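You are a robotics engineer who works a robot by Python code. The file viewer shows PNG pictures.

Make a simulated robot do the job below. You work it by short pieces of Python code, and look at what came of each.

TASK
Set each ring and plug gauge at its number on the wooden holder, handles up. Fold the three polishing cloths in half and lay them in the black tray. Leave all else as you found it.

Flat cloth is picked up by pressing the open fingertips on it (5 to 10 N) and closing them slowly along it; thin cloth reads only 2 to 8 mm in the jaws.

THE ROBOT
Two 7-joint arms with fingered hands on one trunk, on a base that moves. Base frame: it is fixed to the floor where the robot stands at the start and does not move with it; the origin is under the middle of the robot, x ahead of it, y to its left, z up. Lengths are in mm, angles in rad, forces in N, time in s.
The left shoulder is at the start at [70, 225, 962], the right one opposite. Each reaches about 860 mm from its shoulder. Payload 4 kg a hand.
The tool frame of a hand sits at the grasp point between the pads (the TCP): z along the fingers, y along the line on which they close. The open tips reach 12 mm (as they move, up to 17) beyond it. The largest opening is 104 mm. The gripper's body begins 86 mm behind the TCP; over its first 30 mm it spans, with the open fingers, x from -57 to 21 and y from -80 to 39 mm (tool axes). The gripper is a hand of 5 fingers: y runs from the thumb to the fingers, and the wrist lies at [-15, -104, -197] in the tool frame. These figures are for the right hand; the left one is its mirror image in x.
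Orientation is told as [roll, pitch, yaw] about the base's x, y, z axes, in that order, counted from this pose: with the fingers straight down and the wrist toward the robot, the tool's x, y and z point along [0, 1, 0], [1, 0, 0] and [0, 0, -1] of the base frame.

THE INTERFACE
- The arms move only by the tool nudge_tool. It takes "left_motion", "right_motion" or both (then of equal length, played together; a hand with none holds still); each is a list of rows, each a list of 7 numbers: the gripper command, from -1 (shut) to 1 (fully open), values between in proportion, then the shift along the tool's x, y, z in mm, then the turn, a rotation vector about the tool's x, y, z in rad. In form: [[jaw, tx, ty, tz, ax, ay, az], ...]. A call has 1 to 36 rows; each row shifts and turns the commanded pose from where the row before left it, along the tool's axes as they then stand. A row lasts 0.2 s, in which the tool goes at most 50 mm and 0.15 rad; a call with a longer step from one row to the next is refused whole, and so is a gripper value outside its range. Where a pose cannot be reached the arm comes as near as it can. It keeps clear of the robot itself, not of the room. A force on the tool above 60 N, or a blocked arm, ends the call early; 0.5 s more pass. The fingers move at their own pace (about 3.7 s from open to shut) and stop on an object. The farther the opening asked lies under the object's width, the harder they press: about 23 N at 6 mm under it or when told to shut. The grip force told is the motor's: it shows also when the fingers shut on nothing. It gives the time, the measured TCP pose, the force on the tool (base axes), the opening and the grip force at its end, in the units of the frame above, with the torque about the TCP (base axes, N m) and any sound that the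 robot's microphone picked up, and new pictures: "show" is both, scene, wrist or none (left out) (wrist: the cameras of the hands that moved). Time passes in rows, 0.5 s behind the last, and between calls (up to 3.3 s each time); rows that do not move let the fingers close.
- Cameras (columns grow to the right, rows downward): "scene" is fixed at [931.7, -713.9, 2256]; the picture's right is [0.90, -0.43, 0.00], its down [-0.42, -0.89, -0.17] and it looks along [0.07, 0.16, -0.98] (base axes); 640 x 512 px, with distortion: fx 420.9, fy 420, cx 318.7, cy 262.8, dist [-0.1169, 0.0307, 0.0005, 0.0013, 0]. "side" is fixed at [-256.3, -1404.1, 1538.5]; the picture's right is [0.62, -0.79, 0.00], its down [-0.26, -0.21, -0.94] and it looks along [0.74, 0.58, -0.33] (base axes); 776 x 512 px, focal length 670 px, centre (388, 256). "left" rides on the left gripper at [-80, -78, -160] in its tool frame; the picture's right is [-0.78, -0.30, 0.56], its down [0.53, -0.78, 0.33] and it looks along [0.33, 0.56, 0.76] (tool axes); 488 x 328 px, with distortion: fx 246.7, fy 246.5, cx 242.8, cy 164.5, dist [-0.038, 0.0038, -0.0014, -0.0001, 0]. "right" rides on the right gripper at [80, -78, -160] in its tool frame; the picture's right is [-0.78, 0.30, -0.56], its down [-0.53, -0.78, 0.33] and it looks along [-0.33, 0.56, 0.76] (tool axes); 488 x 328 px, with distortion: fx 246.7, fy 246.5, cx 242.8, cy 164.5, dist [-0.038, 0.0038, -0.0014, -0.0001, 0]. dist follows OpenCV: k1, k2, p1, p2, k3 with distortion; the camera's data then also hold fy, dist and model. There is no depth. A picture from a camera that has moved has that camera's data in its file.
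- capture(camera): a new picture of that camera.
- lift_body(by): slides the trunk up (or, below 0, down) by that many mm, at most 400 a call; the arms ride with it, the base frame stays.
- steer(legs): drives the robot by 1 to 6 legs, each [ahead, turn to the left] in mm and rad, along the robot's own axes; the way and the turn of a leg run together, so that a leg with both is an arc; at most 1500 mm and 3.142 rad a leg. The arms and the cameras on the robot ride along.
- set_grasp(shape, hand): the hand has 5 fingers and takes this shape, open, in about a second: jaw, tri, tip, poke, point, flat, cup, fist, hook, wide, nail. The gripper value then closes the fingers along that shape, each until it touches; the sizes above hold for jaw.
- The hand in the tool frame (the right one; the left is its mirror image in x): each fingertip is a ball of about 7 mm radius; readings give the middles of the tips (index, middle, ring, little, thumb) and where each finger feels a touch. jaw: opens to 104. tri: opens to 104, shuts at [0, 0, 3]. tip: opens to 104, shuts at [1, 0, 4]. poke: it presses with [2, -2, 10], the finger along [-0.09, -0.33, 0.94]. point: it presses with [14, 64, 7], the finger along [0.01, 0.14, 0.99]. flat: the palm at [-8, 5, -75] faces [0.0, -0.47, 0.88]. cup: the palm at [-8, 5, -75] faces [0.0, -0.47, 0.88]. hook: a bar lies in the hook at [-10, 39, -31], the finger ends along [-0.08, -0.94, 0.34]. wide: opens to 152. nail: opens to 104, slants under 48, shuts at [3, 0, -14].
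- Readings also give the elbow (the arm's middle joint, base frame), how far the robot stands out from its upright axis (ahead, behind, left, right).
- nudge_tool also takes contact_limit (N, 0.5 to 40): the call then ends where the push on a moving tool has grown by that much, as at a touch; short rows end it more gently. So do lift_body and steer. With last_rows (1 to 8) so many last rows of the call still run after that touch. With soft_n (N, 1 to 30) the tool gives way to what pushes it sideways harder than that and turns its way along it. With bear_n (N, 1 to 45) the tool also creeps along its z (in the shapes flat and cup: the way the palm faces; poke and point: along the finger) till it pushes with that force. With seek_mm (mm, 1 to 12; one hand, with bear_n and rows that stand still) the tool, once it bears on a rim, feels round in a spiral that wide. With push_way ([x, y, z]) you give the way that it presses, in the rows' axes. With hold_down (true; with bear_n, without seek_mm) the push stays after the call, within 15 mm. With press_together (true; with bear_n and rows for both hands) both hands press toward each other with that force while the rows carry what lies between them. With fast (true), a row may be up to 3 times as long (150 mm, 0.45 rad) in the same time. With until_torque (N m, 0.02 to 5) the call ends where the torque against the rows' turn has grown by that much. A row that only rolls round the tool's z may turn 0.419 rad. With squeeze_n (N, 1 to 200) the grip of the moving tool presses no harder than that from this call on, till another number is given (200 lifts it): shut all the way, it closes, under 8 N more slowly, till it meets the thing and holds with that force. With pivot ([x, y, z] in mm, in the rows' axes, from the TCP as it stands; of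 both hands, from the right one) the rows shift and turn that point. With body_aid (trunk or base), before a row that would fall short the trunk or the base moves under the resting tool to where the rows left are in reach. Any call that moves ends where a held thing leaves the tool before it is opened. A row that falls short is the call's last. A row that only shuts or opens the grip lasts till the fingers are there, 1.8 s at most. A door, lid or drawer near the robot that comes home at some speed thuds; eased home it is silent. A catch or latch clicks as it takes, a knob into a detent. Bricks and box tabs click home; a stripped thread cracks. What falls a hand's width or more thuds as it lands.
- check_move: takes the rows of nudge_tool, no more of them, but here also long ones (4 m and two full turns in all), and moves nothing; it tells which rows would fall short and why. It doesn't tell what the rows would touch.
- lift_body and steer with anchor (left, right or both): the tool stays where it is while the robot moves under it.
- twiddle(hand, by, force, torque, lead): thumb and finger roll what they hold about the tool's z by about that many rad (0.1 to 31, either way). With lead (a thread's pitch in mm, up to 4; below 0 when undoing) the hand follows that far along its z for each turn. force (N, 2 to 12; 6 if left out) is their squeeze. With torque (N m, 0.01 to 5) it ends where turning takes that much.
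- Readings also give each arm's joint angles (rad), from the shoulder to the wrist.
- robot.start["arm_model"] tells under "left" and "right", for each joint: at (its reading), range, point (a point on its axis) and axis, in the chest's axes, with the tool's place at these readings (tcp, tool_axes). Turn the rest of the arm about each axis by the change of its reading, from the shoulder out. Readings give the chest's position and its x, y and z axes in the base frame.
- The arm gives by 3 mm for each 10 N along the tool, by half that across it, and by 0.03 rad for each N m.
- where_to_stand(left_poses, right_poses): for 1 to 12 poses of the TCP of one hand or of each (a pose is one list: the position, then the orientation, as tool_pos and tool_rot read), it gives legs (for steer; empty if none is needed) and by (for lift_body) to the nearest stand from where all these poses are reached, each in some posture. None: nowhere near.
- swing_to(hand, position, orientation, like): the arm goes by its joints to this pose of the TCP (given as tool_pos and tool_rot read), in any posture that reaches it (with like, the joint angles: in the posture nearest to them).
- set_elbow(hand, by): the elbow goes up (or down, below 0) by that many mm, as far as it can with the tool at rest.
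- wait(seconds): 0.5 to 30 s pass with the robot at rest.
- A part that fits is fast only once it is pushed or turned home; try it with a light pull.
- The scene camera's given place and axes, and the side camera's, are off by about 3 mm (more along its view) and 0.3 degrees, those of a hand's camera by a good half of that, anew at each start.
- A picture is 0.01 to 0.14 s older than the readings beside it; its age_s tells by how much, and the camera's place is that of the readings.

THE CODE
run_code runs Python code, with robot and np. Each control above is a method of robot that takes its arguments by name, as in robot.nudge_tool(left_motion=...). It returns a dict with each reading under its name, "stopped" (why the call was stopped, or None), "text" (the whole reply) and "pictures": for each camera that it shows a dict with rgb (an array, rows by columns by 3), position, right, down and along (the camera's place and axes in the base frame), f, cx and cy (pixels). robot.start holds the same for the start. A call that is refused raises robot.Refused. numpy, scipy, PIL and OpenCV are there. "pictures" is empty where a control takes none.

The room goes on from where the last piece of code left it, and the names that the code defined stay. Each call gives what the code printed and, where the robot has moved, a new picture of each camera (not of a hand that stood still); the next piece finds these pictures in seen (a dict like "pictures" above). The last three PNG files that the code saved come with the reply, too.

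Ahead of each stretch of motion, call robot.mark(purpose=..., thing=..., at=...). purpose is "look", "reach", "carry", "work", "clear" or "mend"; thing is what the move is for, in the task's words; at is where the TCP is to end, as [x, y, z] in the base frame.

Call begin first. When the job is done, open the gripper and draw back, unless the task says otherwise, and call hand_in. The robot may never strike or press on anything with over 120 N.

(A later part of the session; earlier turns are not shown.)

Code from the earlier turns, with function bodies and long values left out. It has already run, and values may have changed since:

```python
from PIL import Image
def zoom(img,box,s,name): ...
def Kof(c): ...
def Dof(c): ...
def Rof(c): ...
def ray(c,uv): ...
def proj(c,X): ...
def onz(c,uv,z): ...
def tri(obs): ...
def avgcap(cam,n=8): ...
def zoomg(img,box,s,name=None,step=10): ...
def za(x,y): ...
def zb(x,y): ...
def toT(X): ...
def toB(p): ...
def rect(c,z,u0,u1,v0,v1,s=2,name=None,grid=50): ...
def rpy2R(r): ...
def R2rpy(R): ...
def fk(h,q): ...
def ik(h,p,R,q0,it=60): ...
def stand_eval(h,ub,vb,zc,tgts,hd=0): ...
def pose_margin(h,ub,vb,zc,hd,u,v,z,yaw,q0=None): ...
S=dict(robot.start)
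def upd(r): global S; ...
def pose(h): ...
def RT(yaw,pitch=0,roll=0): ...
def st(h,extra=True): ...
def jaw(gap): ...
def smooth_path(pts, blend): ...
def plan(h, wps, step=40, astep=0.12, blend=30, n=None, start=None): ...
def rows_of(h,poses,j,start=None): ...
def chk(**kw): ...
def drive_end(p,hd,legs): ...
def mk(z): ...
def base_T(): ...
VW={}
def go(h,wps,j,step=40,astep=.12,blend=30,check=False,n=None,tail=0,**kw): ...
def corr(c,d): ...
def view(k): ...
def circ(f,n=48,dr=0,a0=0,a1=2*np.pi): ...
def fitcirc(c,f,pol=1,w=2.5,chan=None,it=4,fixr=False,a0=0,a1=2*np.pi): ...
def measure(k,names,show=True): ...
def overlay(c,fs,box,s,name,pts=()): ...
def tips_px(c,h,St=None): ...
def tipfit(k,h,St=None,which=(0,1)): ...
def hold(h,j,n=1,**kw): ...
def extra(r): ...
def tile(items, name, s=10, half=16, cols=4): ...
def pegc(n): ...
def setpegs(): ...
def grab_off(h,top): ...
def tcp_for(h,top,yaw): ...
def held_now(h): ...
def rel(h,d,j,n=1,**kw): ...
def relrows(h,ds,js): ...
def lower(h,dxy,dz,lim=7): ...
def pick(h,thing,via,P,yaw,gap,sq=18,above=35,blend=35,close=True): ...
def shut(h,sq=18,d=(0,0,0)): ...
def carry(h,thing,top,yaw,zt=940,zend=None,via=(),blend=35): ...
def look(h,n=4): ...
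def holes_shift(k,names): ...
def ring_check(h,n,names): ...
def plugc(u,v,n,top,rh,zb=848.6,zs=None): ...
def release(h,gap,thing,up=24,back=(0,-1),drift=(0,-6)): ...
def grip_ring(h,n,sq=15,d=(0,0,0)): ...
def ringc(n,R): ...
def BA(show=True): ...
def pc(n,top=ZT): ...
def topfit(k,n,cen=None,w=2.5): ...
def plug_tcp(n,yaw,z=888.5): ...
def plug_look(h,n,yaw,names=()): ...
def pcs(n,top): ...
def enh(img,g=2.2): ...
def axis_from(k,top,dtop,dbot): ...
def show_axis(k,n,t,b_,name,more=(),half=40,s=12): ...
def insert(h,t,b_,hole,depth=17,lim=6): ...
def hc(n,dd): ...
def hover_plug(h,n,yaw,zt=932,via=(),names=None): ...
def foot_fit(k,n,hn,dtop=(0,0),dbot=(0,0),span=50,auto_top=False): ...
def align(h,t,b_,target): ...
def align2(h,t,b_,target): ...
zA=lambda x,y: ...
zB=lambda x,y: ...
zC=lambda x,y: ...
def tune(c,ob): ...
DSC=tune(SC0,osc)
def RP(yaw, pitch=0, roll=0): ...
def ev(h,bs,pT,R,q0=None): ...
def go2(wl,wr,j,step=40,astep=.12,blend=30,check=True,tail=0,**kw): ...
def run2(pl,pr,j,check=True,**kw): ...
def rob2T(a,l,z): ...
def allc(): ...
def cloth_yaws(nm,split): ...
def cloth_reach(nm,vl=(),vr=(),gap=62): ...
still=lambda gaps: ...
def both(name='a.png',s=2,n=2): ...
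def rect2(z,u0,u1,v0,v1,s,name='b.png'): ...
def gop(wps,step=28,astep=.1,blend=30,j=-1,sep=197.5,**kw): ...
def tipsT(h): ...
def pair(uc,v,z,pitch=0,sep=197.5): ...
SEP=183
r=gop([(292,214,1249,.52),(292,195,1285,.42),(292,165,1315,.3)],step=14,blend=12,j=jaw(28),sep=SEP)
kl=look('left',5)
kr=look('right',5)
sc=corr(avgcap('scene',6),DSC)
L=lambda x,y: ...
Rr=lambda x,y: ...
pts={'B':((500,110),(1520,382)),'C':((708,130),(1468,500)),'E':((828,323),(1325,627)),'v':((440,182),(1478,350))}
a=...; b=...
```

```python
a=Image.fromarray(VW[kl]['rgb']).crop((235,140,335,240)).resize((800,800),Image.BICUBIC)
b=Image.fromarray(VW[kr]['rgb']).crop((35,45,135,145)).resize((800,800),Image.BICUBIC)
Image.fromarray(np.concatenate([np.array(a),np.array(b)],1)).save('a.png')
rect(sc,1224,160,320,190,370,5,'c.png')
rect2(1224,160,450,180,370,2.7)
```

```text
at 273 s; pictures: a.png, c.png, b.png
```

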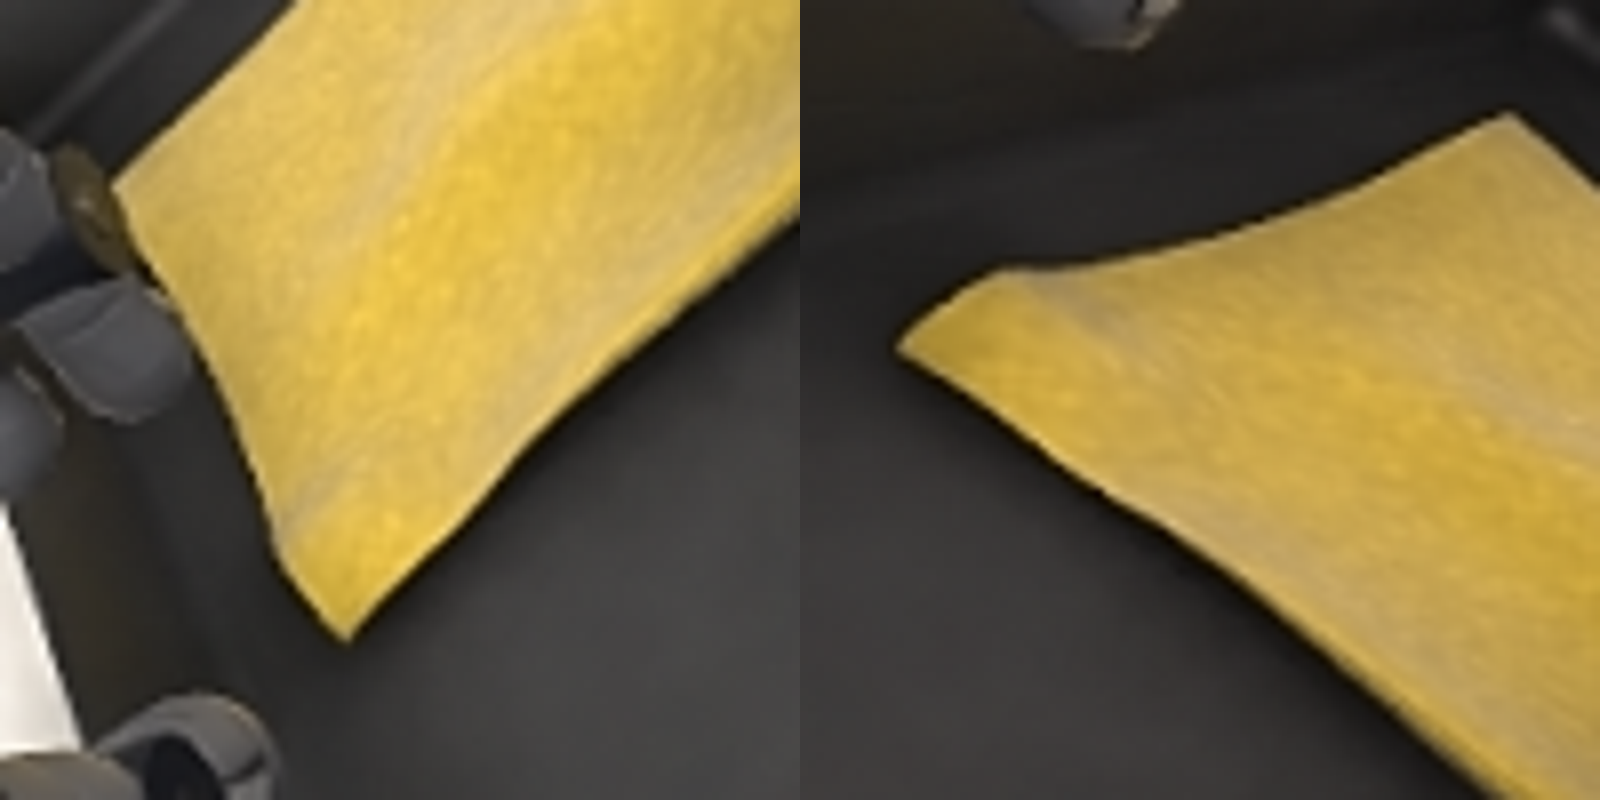

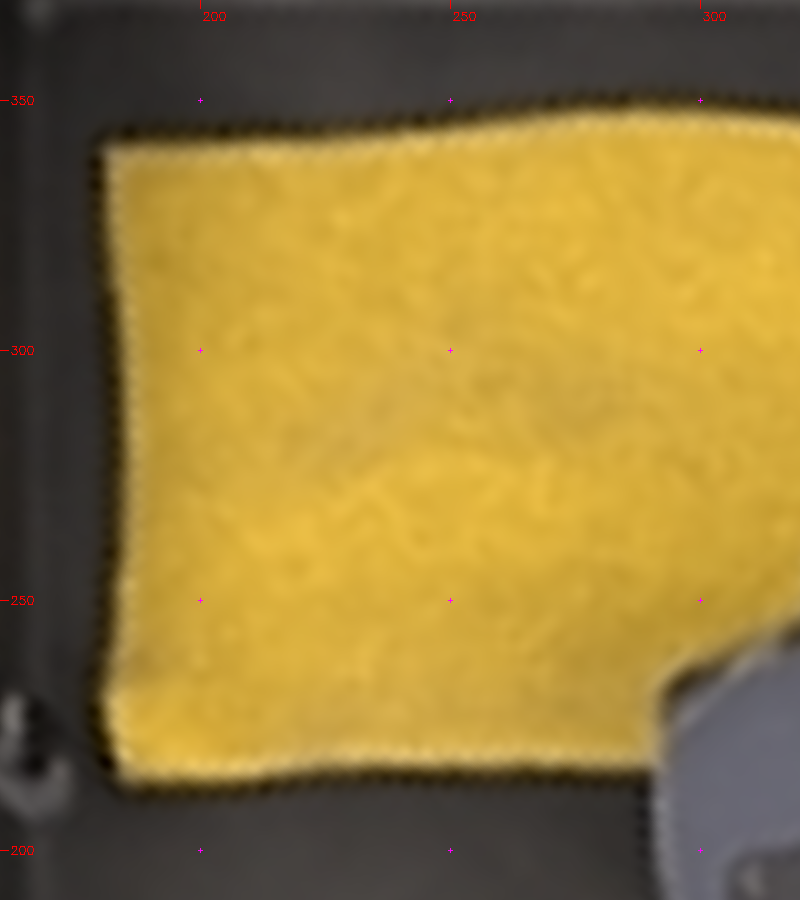

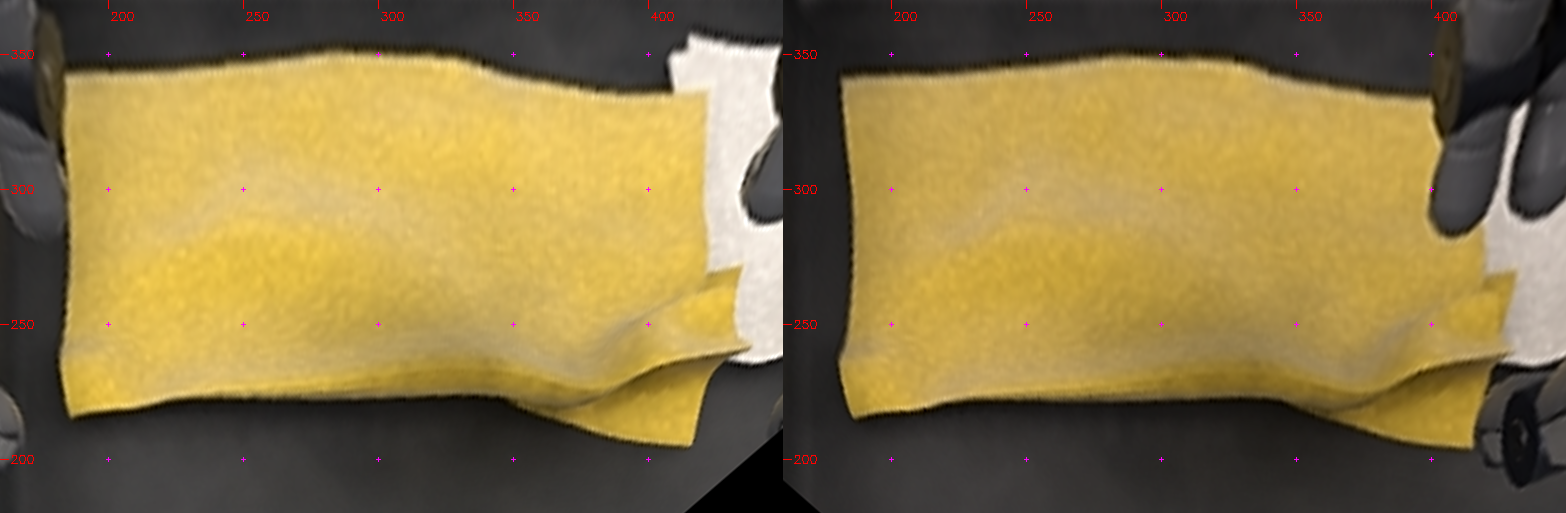

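```python
L=lambda x,y:(235+x/8-.5,140+y/8-.5); Rr=lambda x,y:(35+(x-800)/8-.5,45+y/8-.5)
pts={'F':((348,640),(897,350)),'G':((275,548),(1000,272)),'H':((112,188),(1510,112))}
for k,(a,b) in pts.items():
    X,res=tri([(view(kl),L(*a)),(view(kr),Rr(*b))]); T=toT(X)
    c=toT(sc['position']); s=(1224-c[2])/(T[2]-c[2]); print(k,T.round(1),res,(c+(T-c)*s).round(1))
# crest height along the fold from scene outline vs hand camera outline
cl=toT(view(kl)['position']); cs=toT(sc['position'])
for u,vh,vs in ((200,217.5,213),(250,223,215),(290,222.5,215.5)):
    # v=vh-(vh-cl_v)*h/(cl_z-1224) ; v=vs-(vs-cs_v)*h/(cs_z-1224)
    a=(vh-cl[1])/(cl[2]-1224); b=(vs-cs[1])/(cs[2]-1224); h=(vh-vs)/(a-b); print(u,round(vh-a*h,1),round(1224+h,1))
```

```text
F [ 187.1  213.9 1225.6] [array([0.1, 0.1]), array([ 0.1, -0.1])] [ 186.3  214.4 1224. ]
G [ 186.9  227.2 1234.5] [array([0.6, 0.6]), array([ 0.6, -0.8])] [ 181.7  230.9 1224. ]
H [ 188.4  325.3 1235.1] [array([0., 0.]), array([ 0., -0.])] [ 183.   330.2 1224. ]
200 210.3 1232.2
250 210.4 1238.0
290 211.4 1236.3
at 273 s; pictures: none, as the robot has not moved
```

```python
robot.mark(purpose='mend',thing='yellow polishing cloth',at=toB([212,213,1233]).tolist())
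wl=[((212,210,1275),RP(-.18,0.03)),((212,213,1238),RP(-.18,0))]
wr=[((392,226,1280),RP(.18,0.0)),((392,228,1244),RP(.18,-.06))]
r=go2(wl,wr,jaw(50),step=16,astep=.08,blend=15,tail=1)
for h in ('left','right'): print(h,tipsT(h).round(1)[[0,1,4]].tolist())
kl,kr=both(s=1.6)
rect2(1226,150,450,160,370,2.55)
```

```text
left T [ 212.4  213.2 1237.9] rot [-0.01, 0.003, -0.181] F(uvz) [ 0.9 -1.3  3.2] gap 48.6 grip 0.0 stop None t 274.8
   q [1.375, 0.873, -1.319, 1.808, 1.033, -1.22, 0.794] elbow [ -56.  -88. 1398.] chest [ 407. -385. 1437.]
right T [ 391.3  228.5 1243.2] rot [0.01, 0.061, 0.183] F(uvz) [-1.3  0.4 -1.5] gap 49.1 grip 0.0 stop None t 274.8
   q [1.538, 0.271, -1.497, 1.464, 1.037, -1.314, 1.054] elbow [ 704.    6. 1428.] chest [ 407. -385. 1437.]
[]
left [[226.7, 243.5, 1234.4], [209.3, 246.5, 1234.1], [206.5, 180.4, 1234.7]]
right [[377.7, 257.9, 1237.1], [394.4, 260.7, 1237.4], [397.0, 195.7, 1241.7]]
at 275 s; pictures: scene, right, left, side, a.png, b.png
```

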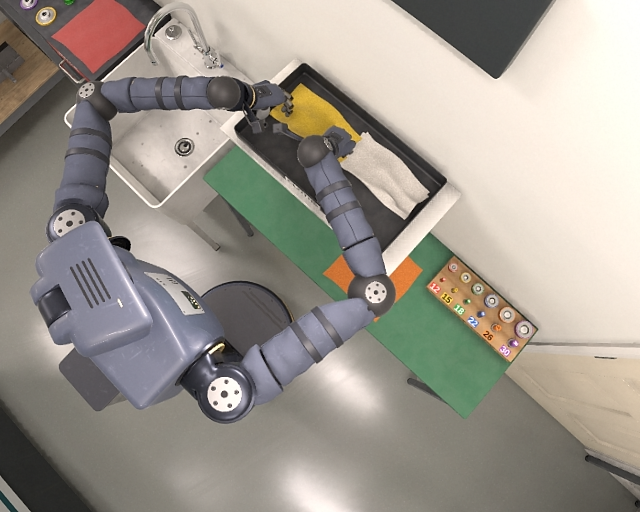

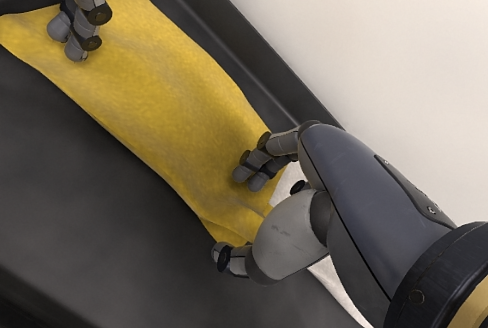

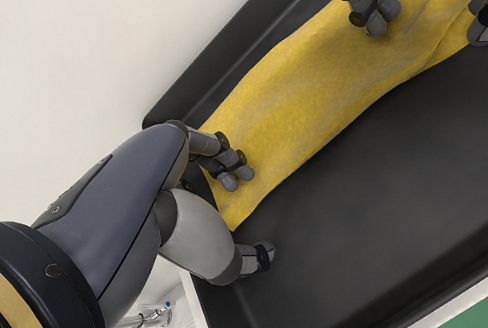

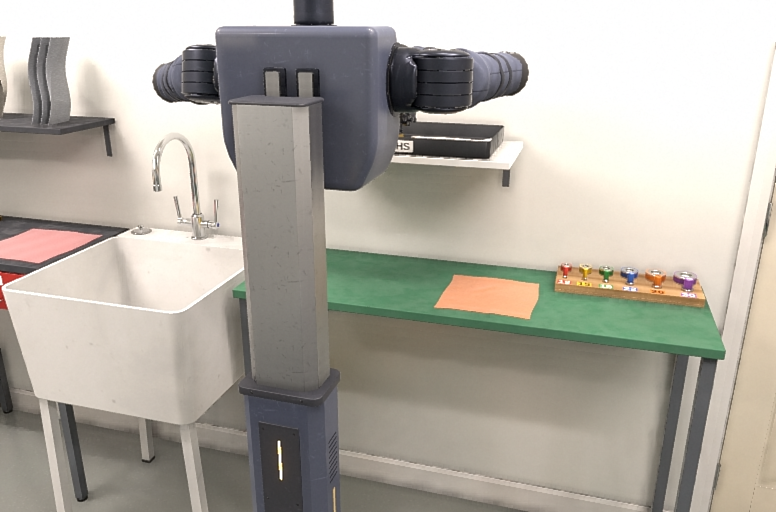

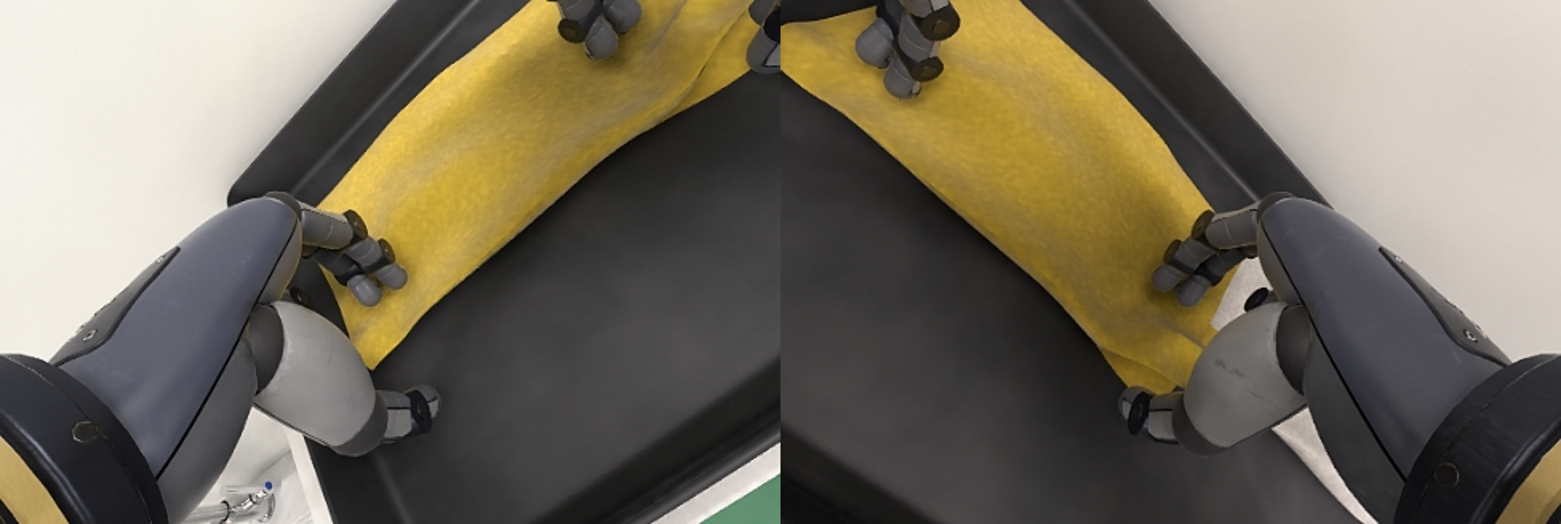

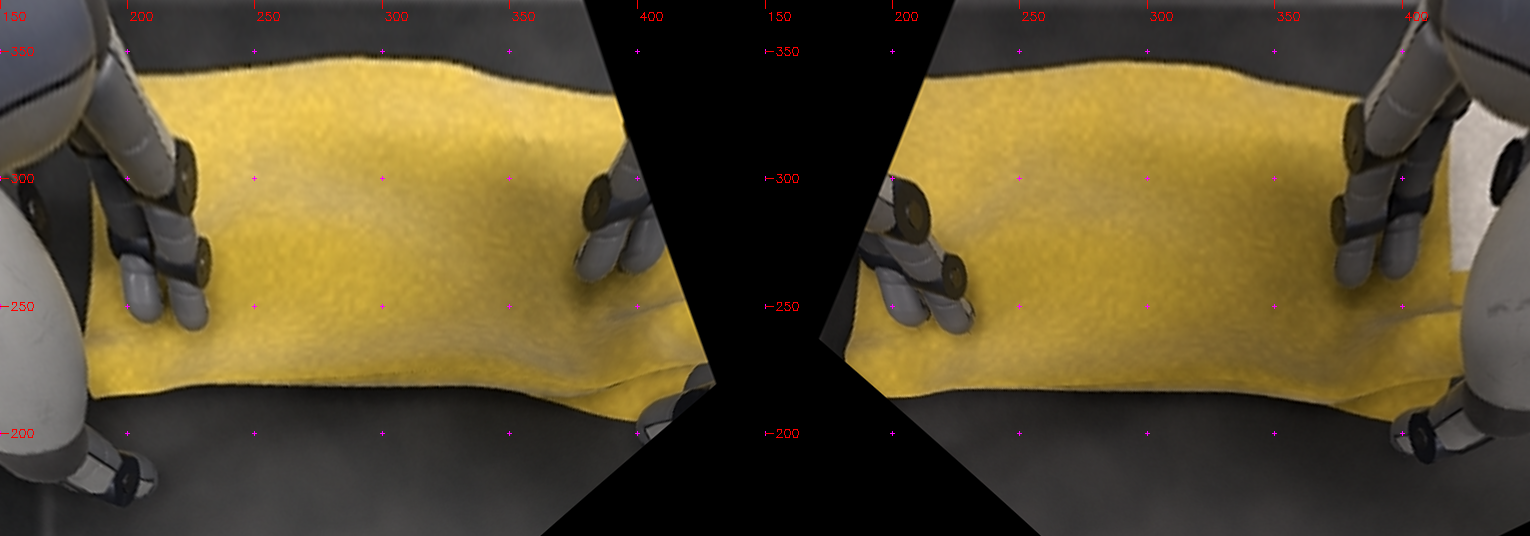

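```python
r=upd(robot.nudge_tool(right_motion=[[-1,0,0,1,0,0,0],[-1,0,0,0,0,0,0]])); st('right'); extra(r)
rows=still([50]*5)+[[-1,0,0,0,0,0,0]]*2
r=upd(robot.nudge_tool(left_motion=rows,bear_n=5,squeeze_n=200)); st('left'); st('right'); extra(r)
print(S['left_fingertips'],S['right_fingertips'])
kl,kr=both(s=1.6)
rect2(1226,150,450,160,370,2.55)
rect(corr(avgcap('scene',3),DSC),1222,120,720,60,430,2,'c.png')
```

```text
right T [ 392.   228.  1242.8] rot [0.01, 0.059, 0.182] F(uvz) [-1.  -0.4 -2.3] gap 33.9 grip 0.1 stop None t 275.6
   q [1.538, 0.272, -1.497, 1.468, 1.035, -1.314, 1.058] elbow [ 705.    5. 1428.] chest [ 407. -385. 1437.]
[]
left T [ 213.5  213.5 1238.6] rot [-0.007, 0.0, -0.183] F(uvz) [3.9 2.1 3.5] gap 0.0 grip 22.7 stop None t 279.3
   q [1.375, 0.869, -1.319, 1.808, 1.028, -1.222, 0.794] elbow [ -56.  -87. 1398.] chest [ 407. -386. 1437.]
right T [ 391.1  227.7 1242.7] rot [0.01, 0.059, 0.184] F(uvz) [-5.   0.6 -2.1] gap 0.0 grip 22.9 stop None t 279.3
   q [1.538, 0.271, -1.499, 1.468, 1.035, -1.312, 1.058] elbow [ 704.    6. 1428.] chest [ 407. -386. 1437.]
['left_mean force: [0.69, -0.9, 4.63]', 'right_mean force: [-0.37, 2.03, -1.98]']
[[-9.8, 1.2, 3.5], [8.8, 4.5, 3.9], [24.6, -5.5, -56.4], [35.8, -7.8, -62.3], [-1.3, -2.8, 3.0]] [[8.8, 0.9, 4.8], [-8.2, 1.8, 5.3], [-25.1, -4.5, -65.1], [-36.5, -6.3, -71.0], [1.4, -11.0, 3.7]]
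at 280 s; pictures: scene, right, left, side, a.png, b.png, c.png
```

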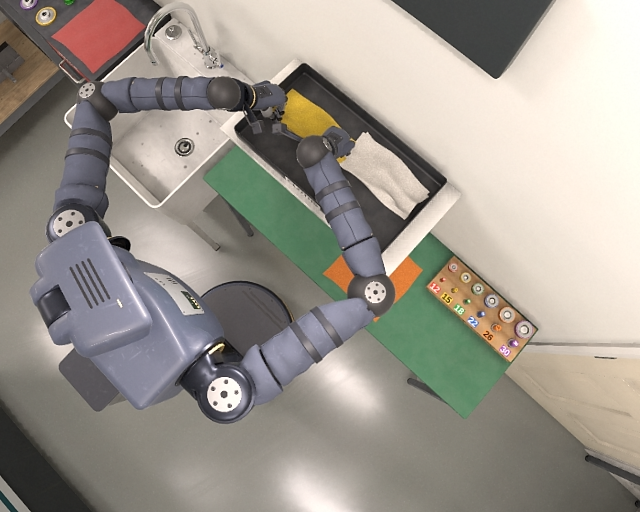

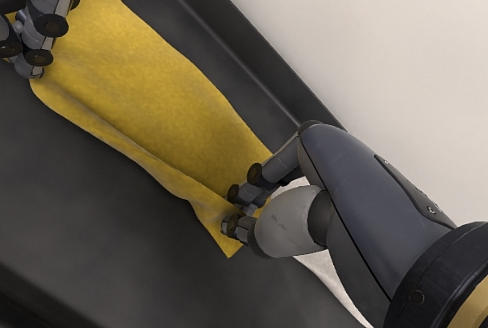

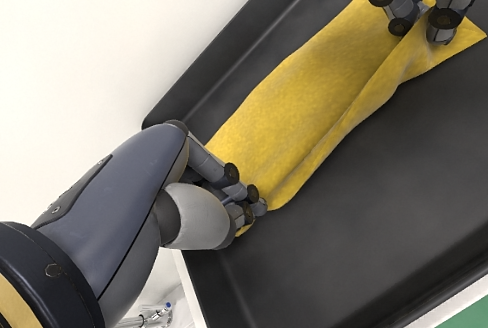

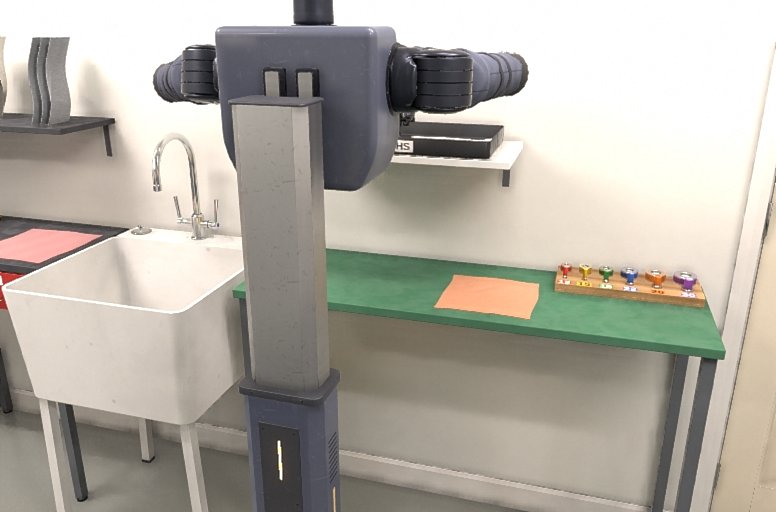

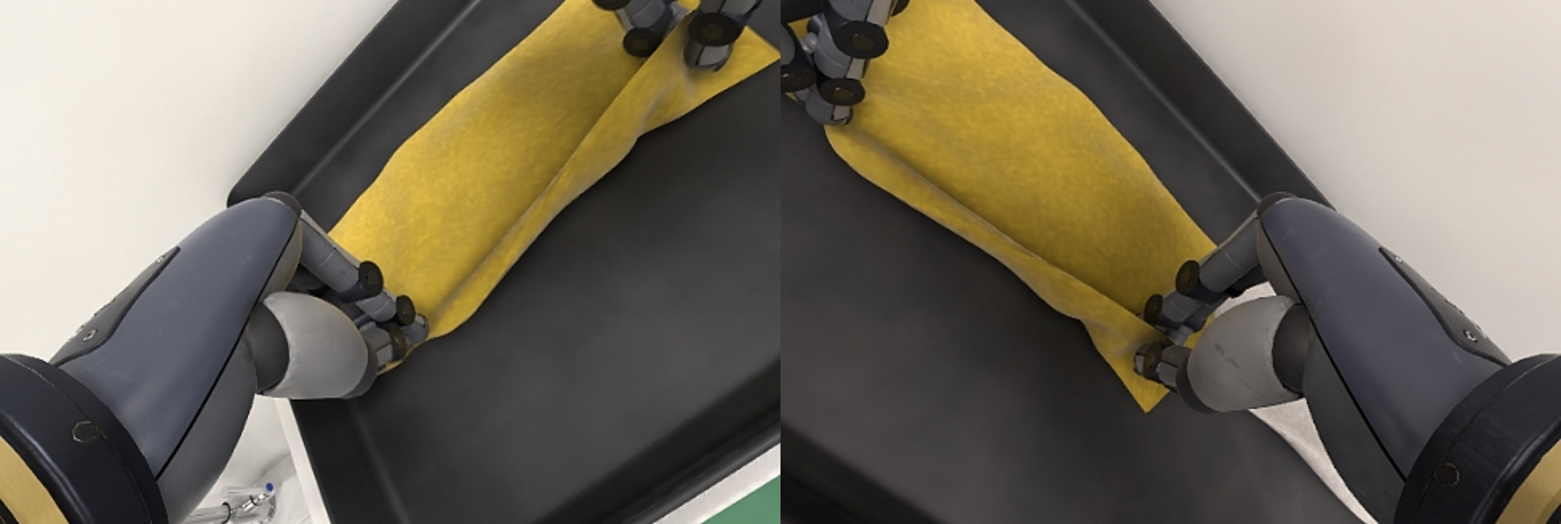

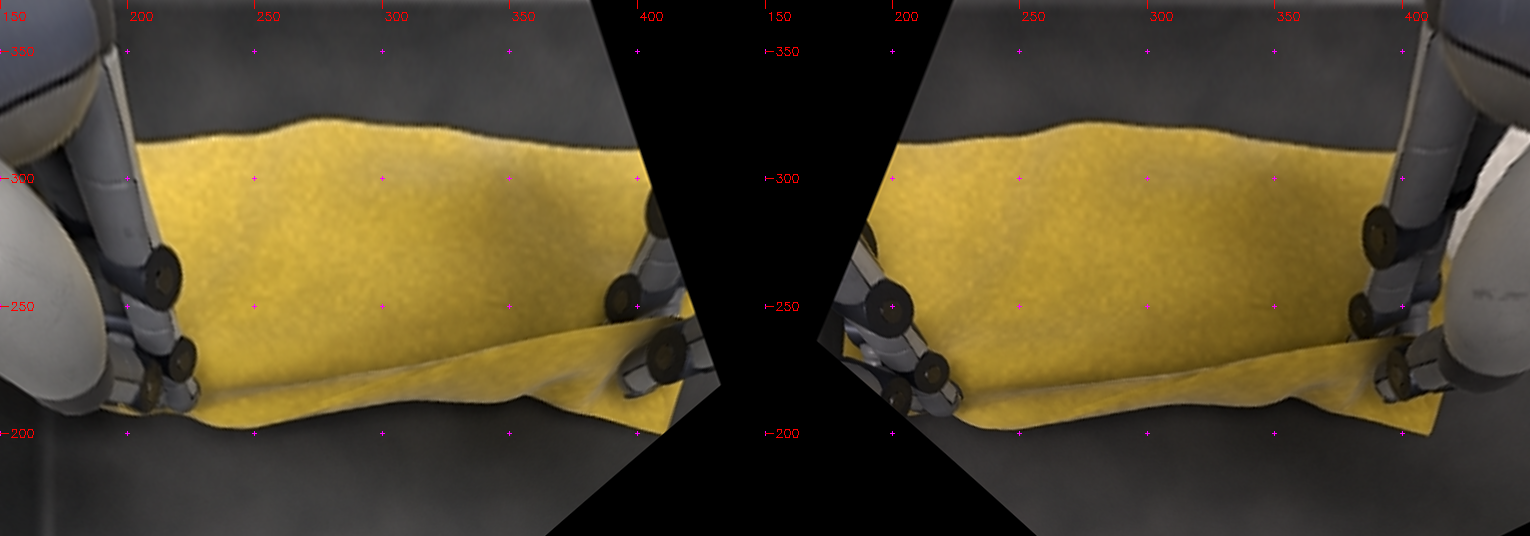

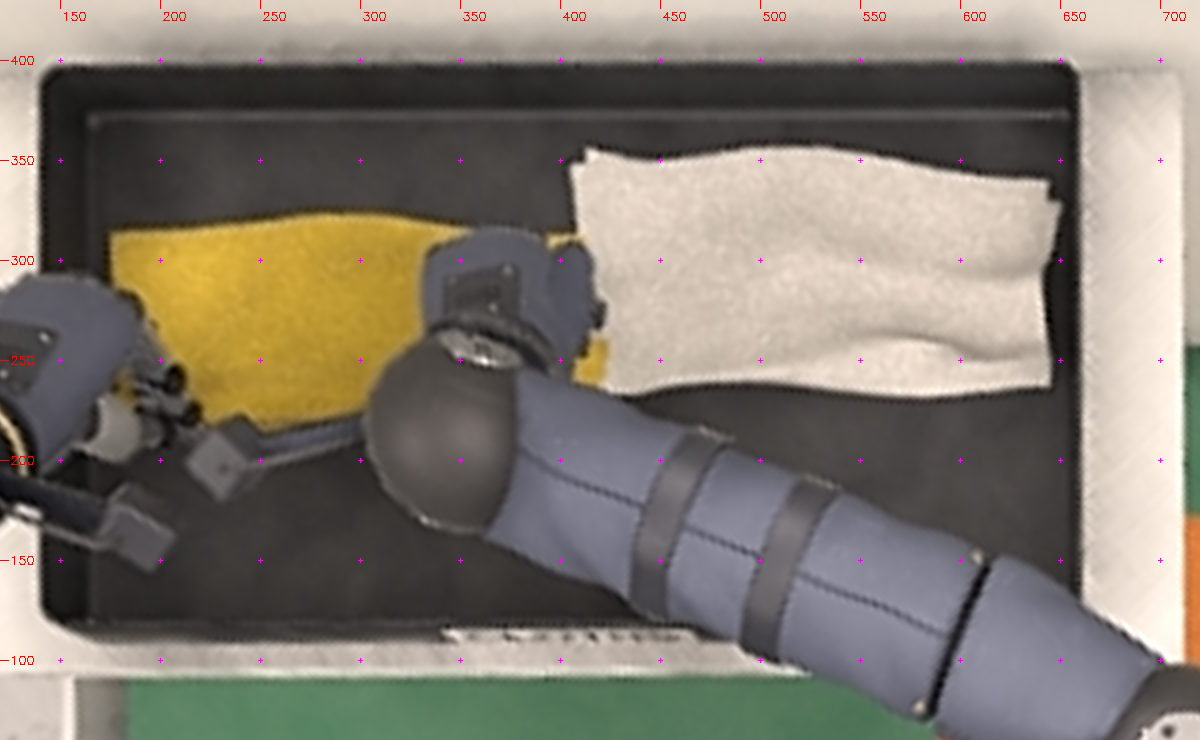

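```python
dl=[(0,0,0),(.5,0,7),(.5,1,9),(0,2,11),(0,3,13)]; dr=[(0,0,0),(-.5,0,5),(-.5,0,8),(0,0,11),(0,0,12)]
r=upd(robot.nudge_tool(left_motion=relrows('left',dl,[-1]*5),right_motion=relrows('right',dr,[-1]*5))); st('left'); st('right'); extra(r)
print(S['left_fingertips'],S['right_fingertips'])
kl,kr=both(s=1.6)
rect2(1226,150,450,160,370,2.55)
```

```text
left T [ 213.7  218.9 1276.1] rot [-0.004, 0.003, -0.183] F(uvz) [-0.1 -0.8 -1.7] gap 0.0 grip 14.8 stop None t 281.9
   q [1.438, 0.846, -1.281, 1.777, 1.093, -1.293, 0.756] elbow [ -51.  -81. 1412.] chest [ 407. -385. 1437.]
right T [ 391.5  228.2 1278.7] rot [0.01, 0.061, 0.184] F(uvz) [-1.9  1.3 -1.9] gap 0.0 grip 22.7 stop None t 281.9
   q [1.587, 0.265, -1.456, 1.457, 1.082, -1.367, 1.026] elbow [ 702.    6. 1445.] chest [ 407. -385. 1437.]
[]
[[-9.4, 1.5, 4.7], [9.2, -0.3, 2.8], [24.9, -4.8, -65.3], [36.5, -5.7, -70.7], [-1.3, 3.4, -0.1]] [[8.8, 0.9, 4.8], [-8.2, 1.8, 5.3], [-25.1, -4.5, -65.1], [-36.5, -6.3, -71.0], [-0.2, -11.1, 4.5]]
at 282 s; pictures: scene, right, left, side, a.png, b.png
```

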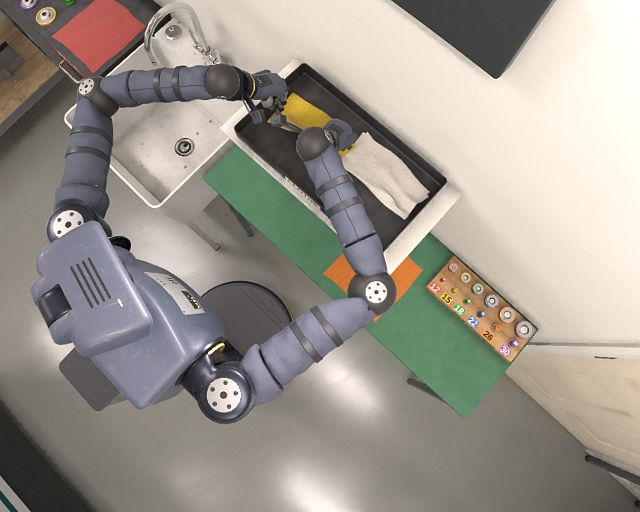

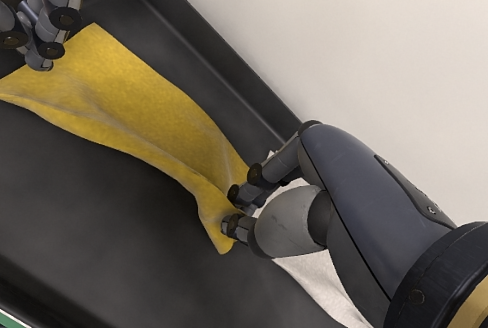

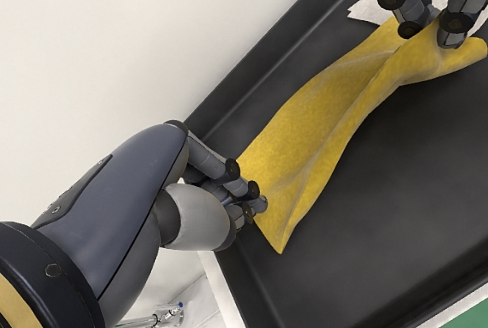

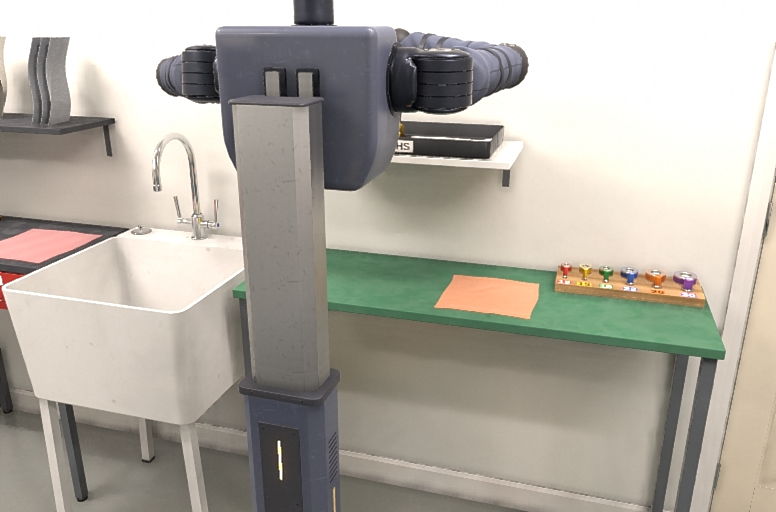

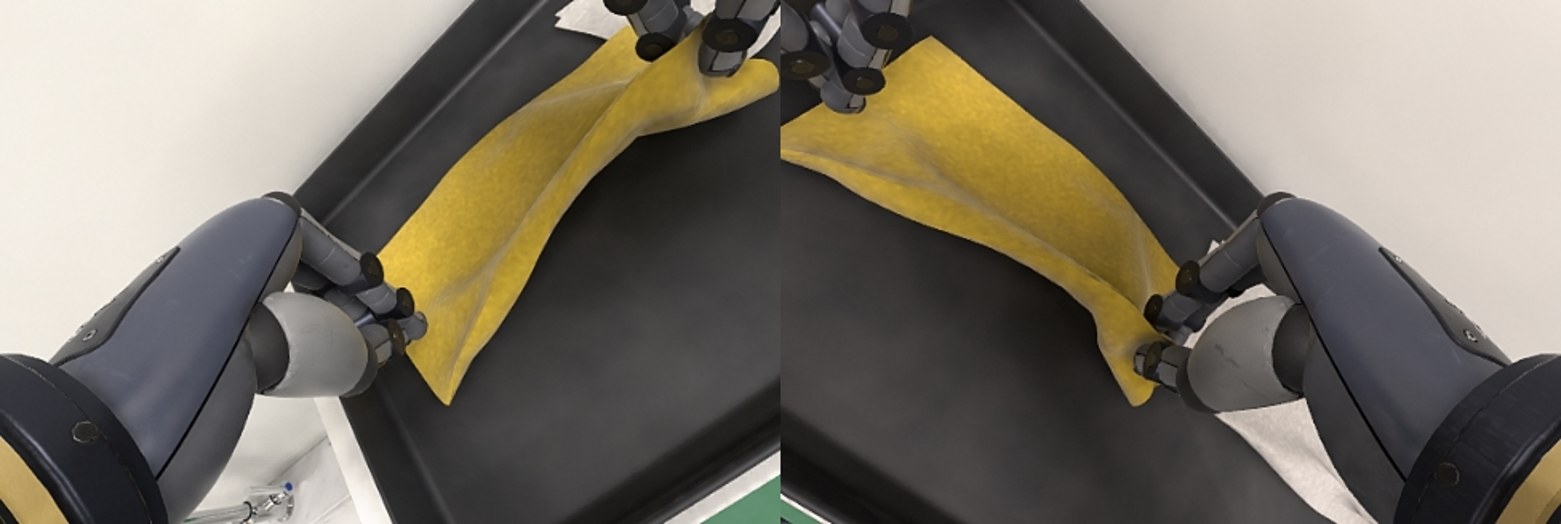

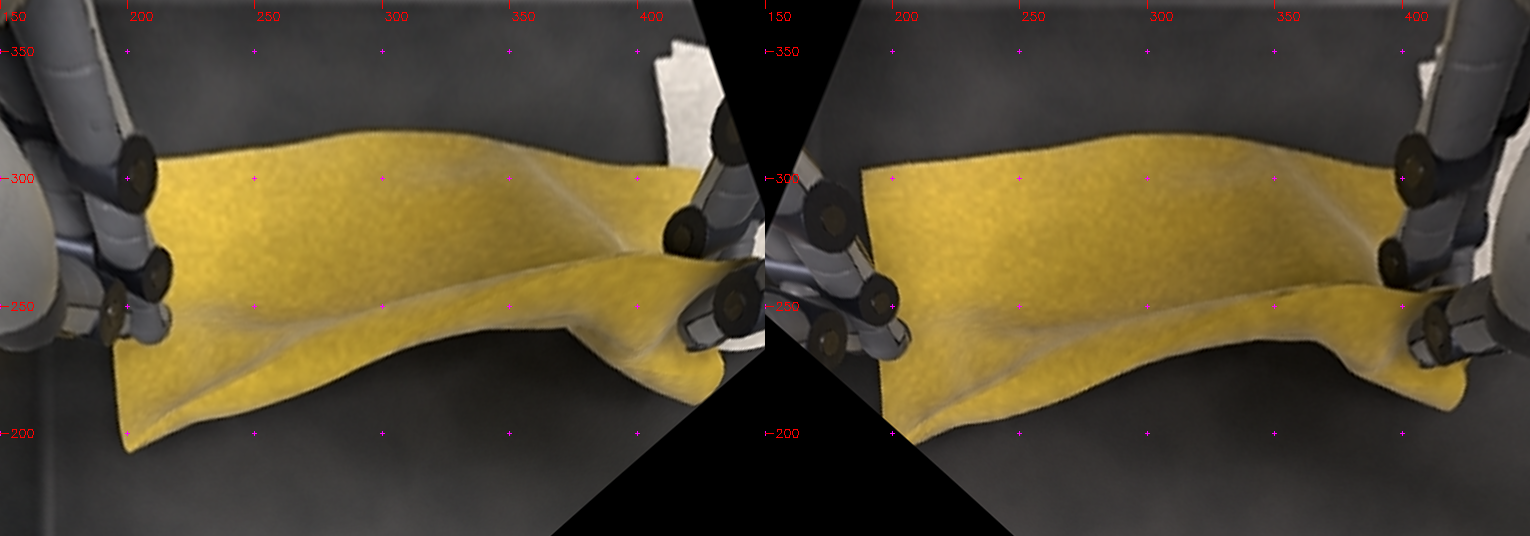

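```python
kl=look('left',5); kr=look('right',5)
a=Image.fromarray(VW[kl]['rgb']).crop((225,130,365,270)).resize((840,840),Image.BICUBIC)
b=Image.fromarray(VW[kr]['rgb']).crop((0,20,140,160)).resize((840,840),Image.BICUBIC)
Image.fromarray(np.concatenate([np.array(a),np.array(b)],1)).save('a.png')
sc=corr(avgcap('scene',6),DSC)
rect(sc,1226,150,450,160,370,4,'c.png')
sd=avgcap('side',3); Image.fromarray(sd['rgb']).crop((380,90,520,170)).resize((1120,640),Image.BICUBIC).save('b.png')
print(toT(view(kl)['position']),toT(view(kr)['position']))
```

```text
[ 277.8   129.08 1437.16] [ 325.6   148.12 1443.33]
at 282 s; pictures: a.png, c.png, b.png
```

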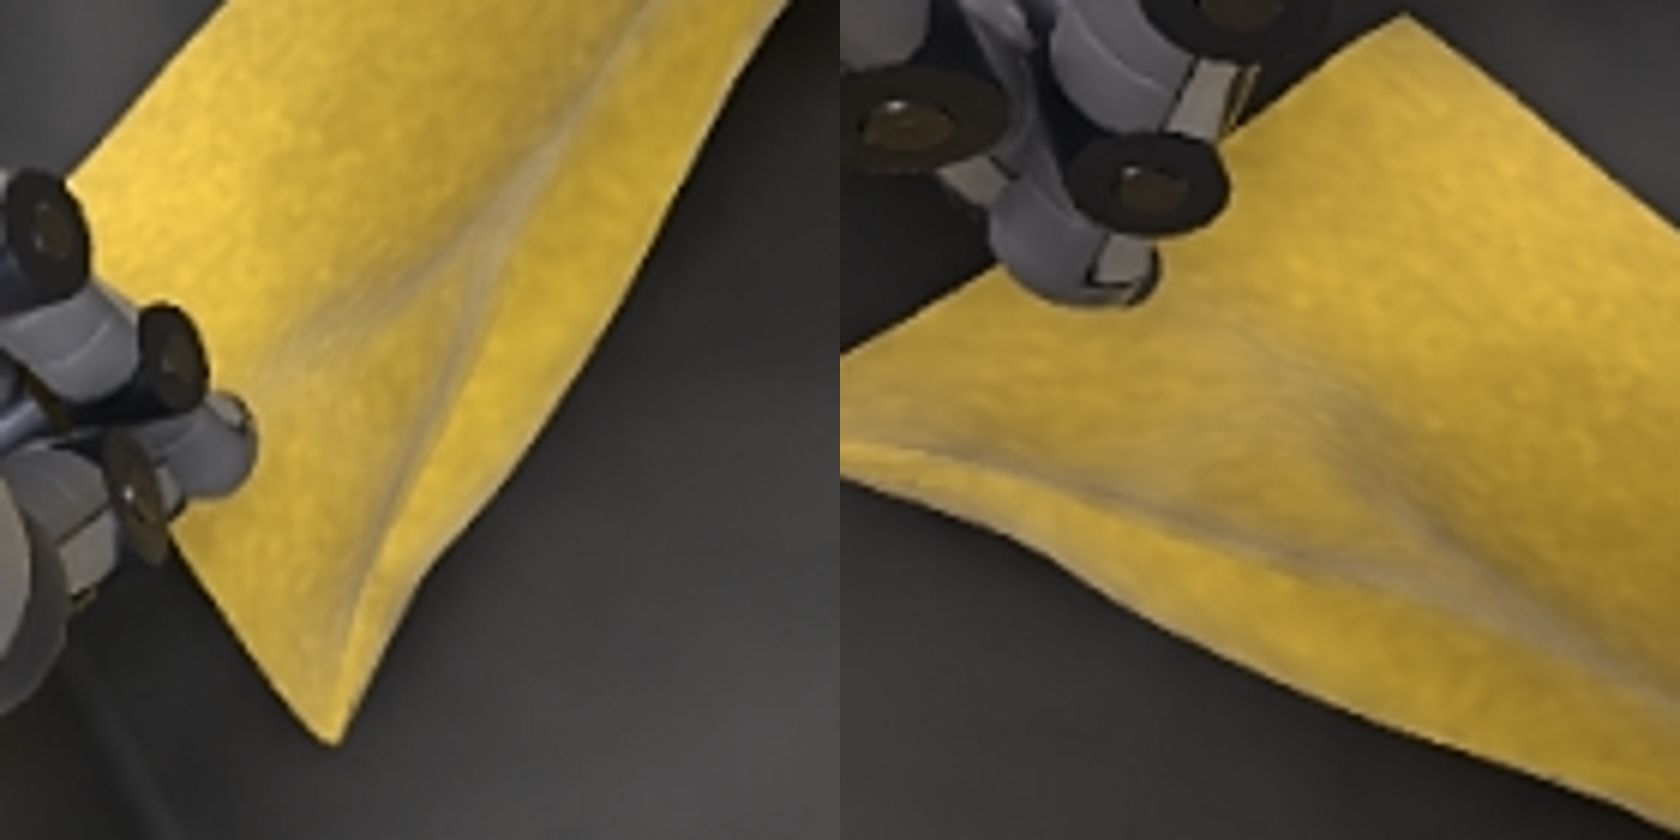

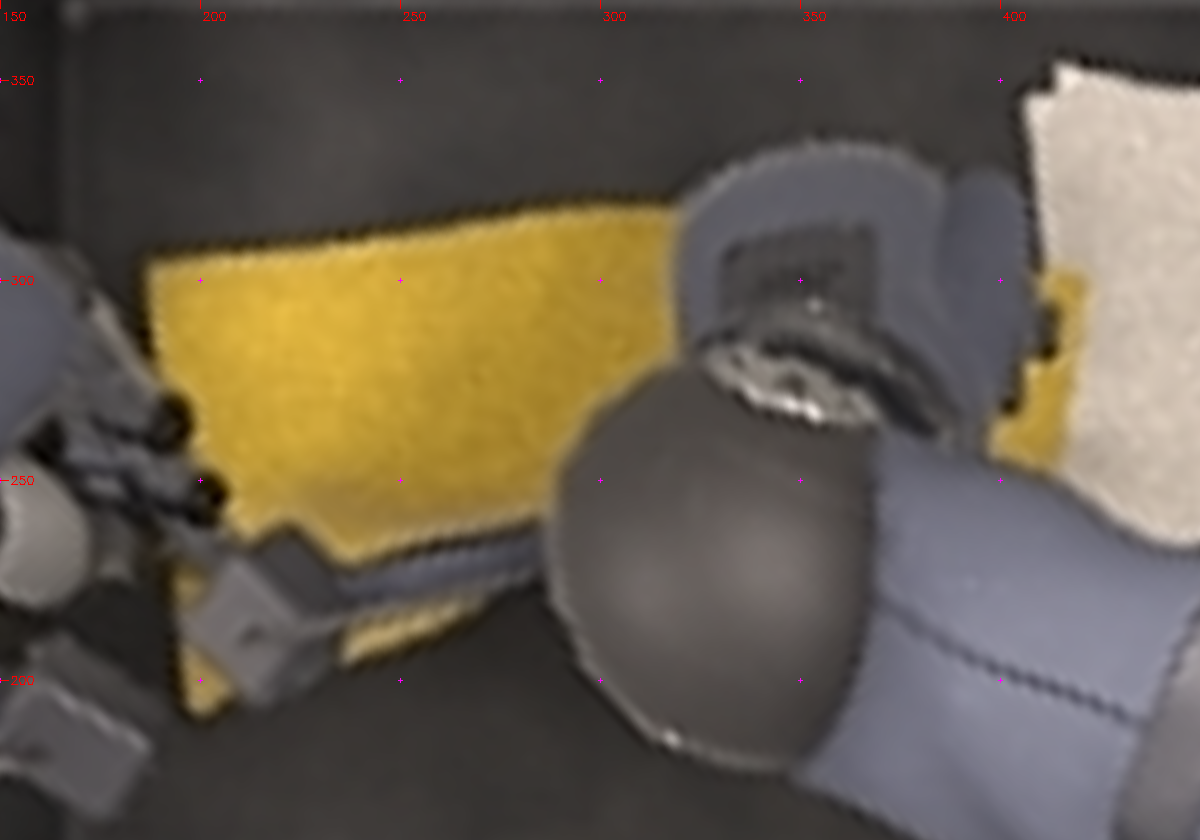

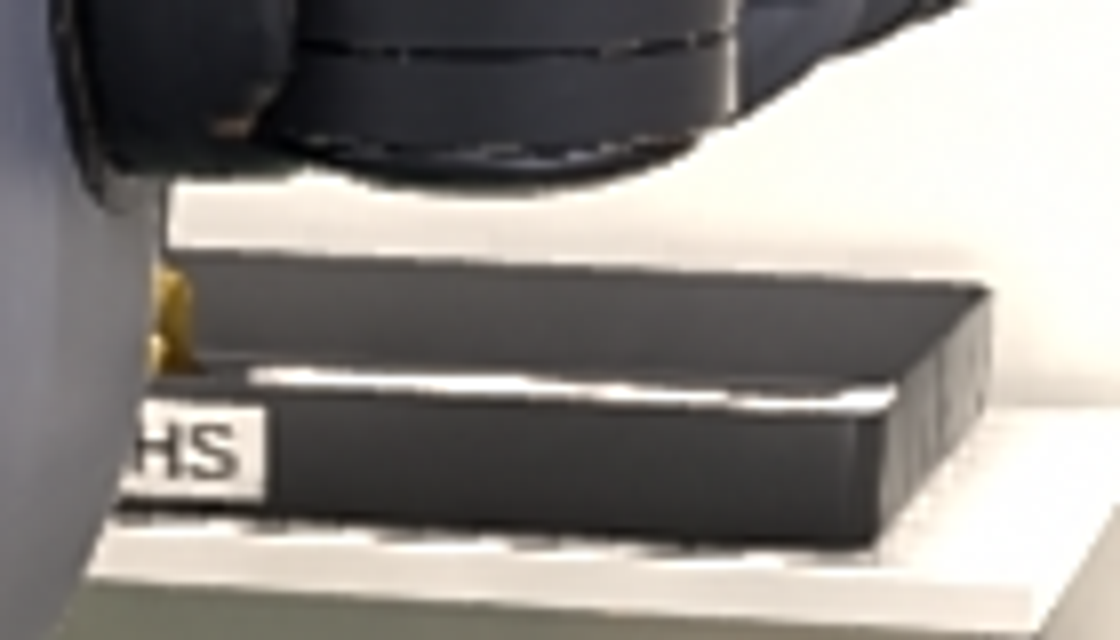

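```python
wl=[((222,210,1275),RP(-.16,0.03))]
wr=[((383,231,1305),RP(.19,-.03)),((372,232,1326),RP(.2,0))]
r=go2(wl,wr,jaw(40),step=10,astep=.08,blend=15,tail=1) if False else None
n=7
pl=plan('left',wl,10,.08,15,n); pr=plan('right',wr,10,.08,15,n)
rl=rows_of('left',pl,jaw(40)); rr=rows_of('right',pr,-1)
t=robot.check_move(left_motion=rl,right_motion=rr)['text']; print(t[:80])
if t.startswith('every'):
    r=upd(robot.nudge_tool(left_motion=rl,right_motion=rr)); st('left'); st('right'); extra(r)
kl,kr=both(s=1.6,n=4)
rect2(1226,150,450,160,370,2.55)
rect(corr(avgcap('scene',4),DSC),1226,150,450,160,370,4,'c.png')
```

```text
every row is in reach
left fingertips at the last pose, as now bent (base frame)
left T [ 221.4  211.  1275.5] rot [0.005, -0.03, -0.164] F(uvz) [ 0.3  0.3 -0.1] gap 41.6 grip 0.1 stop None t 284.0
   q [1.426, 0.853, -1.286, 1.843, 1.03, -1.3, 0.833] elbow [ -51.  -82. 1411.] chest [ 407. -385. 1439.]
right T [ 370.6  232.1 1326.3] rot [0.005, 0.0, 0.199] F(uvz) [-0.3  1.5 -2.2] gap 0.0 grip 23.0 stop None t 284.0
   q [1.66, 0.216, -1.433, 1.428, 1.091, -1.386, 1.021] elbow [ 687.    7. 1471.] chest [ 407. -385. 1439.]
[]
at 285 s; pictures: scene, right, left, side, a.png, b.png, c.png
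```

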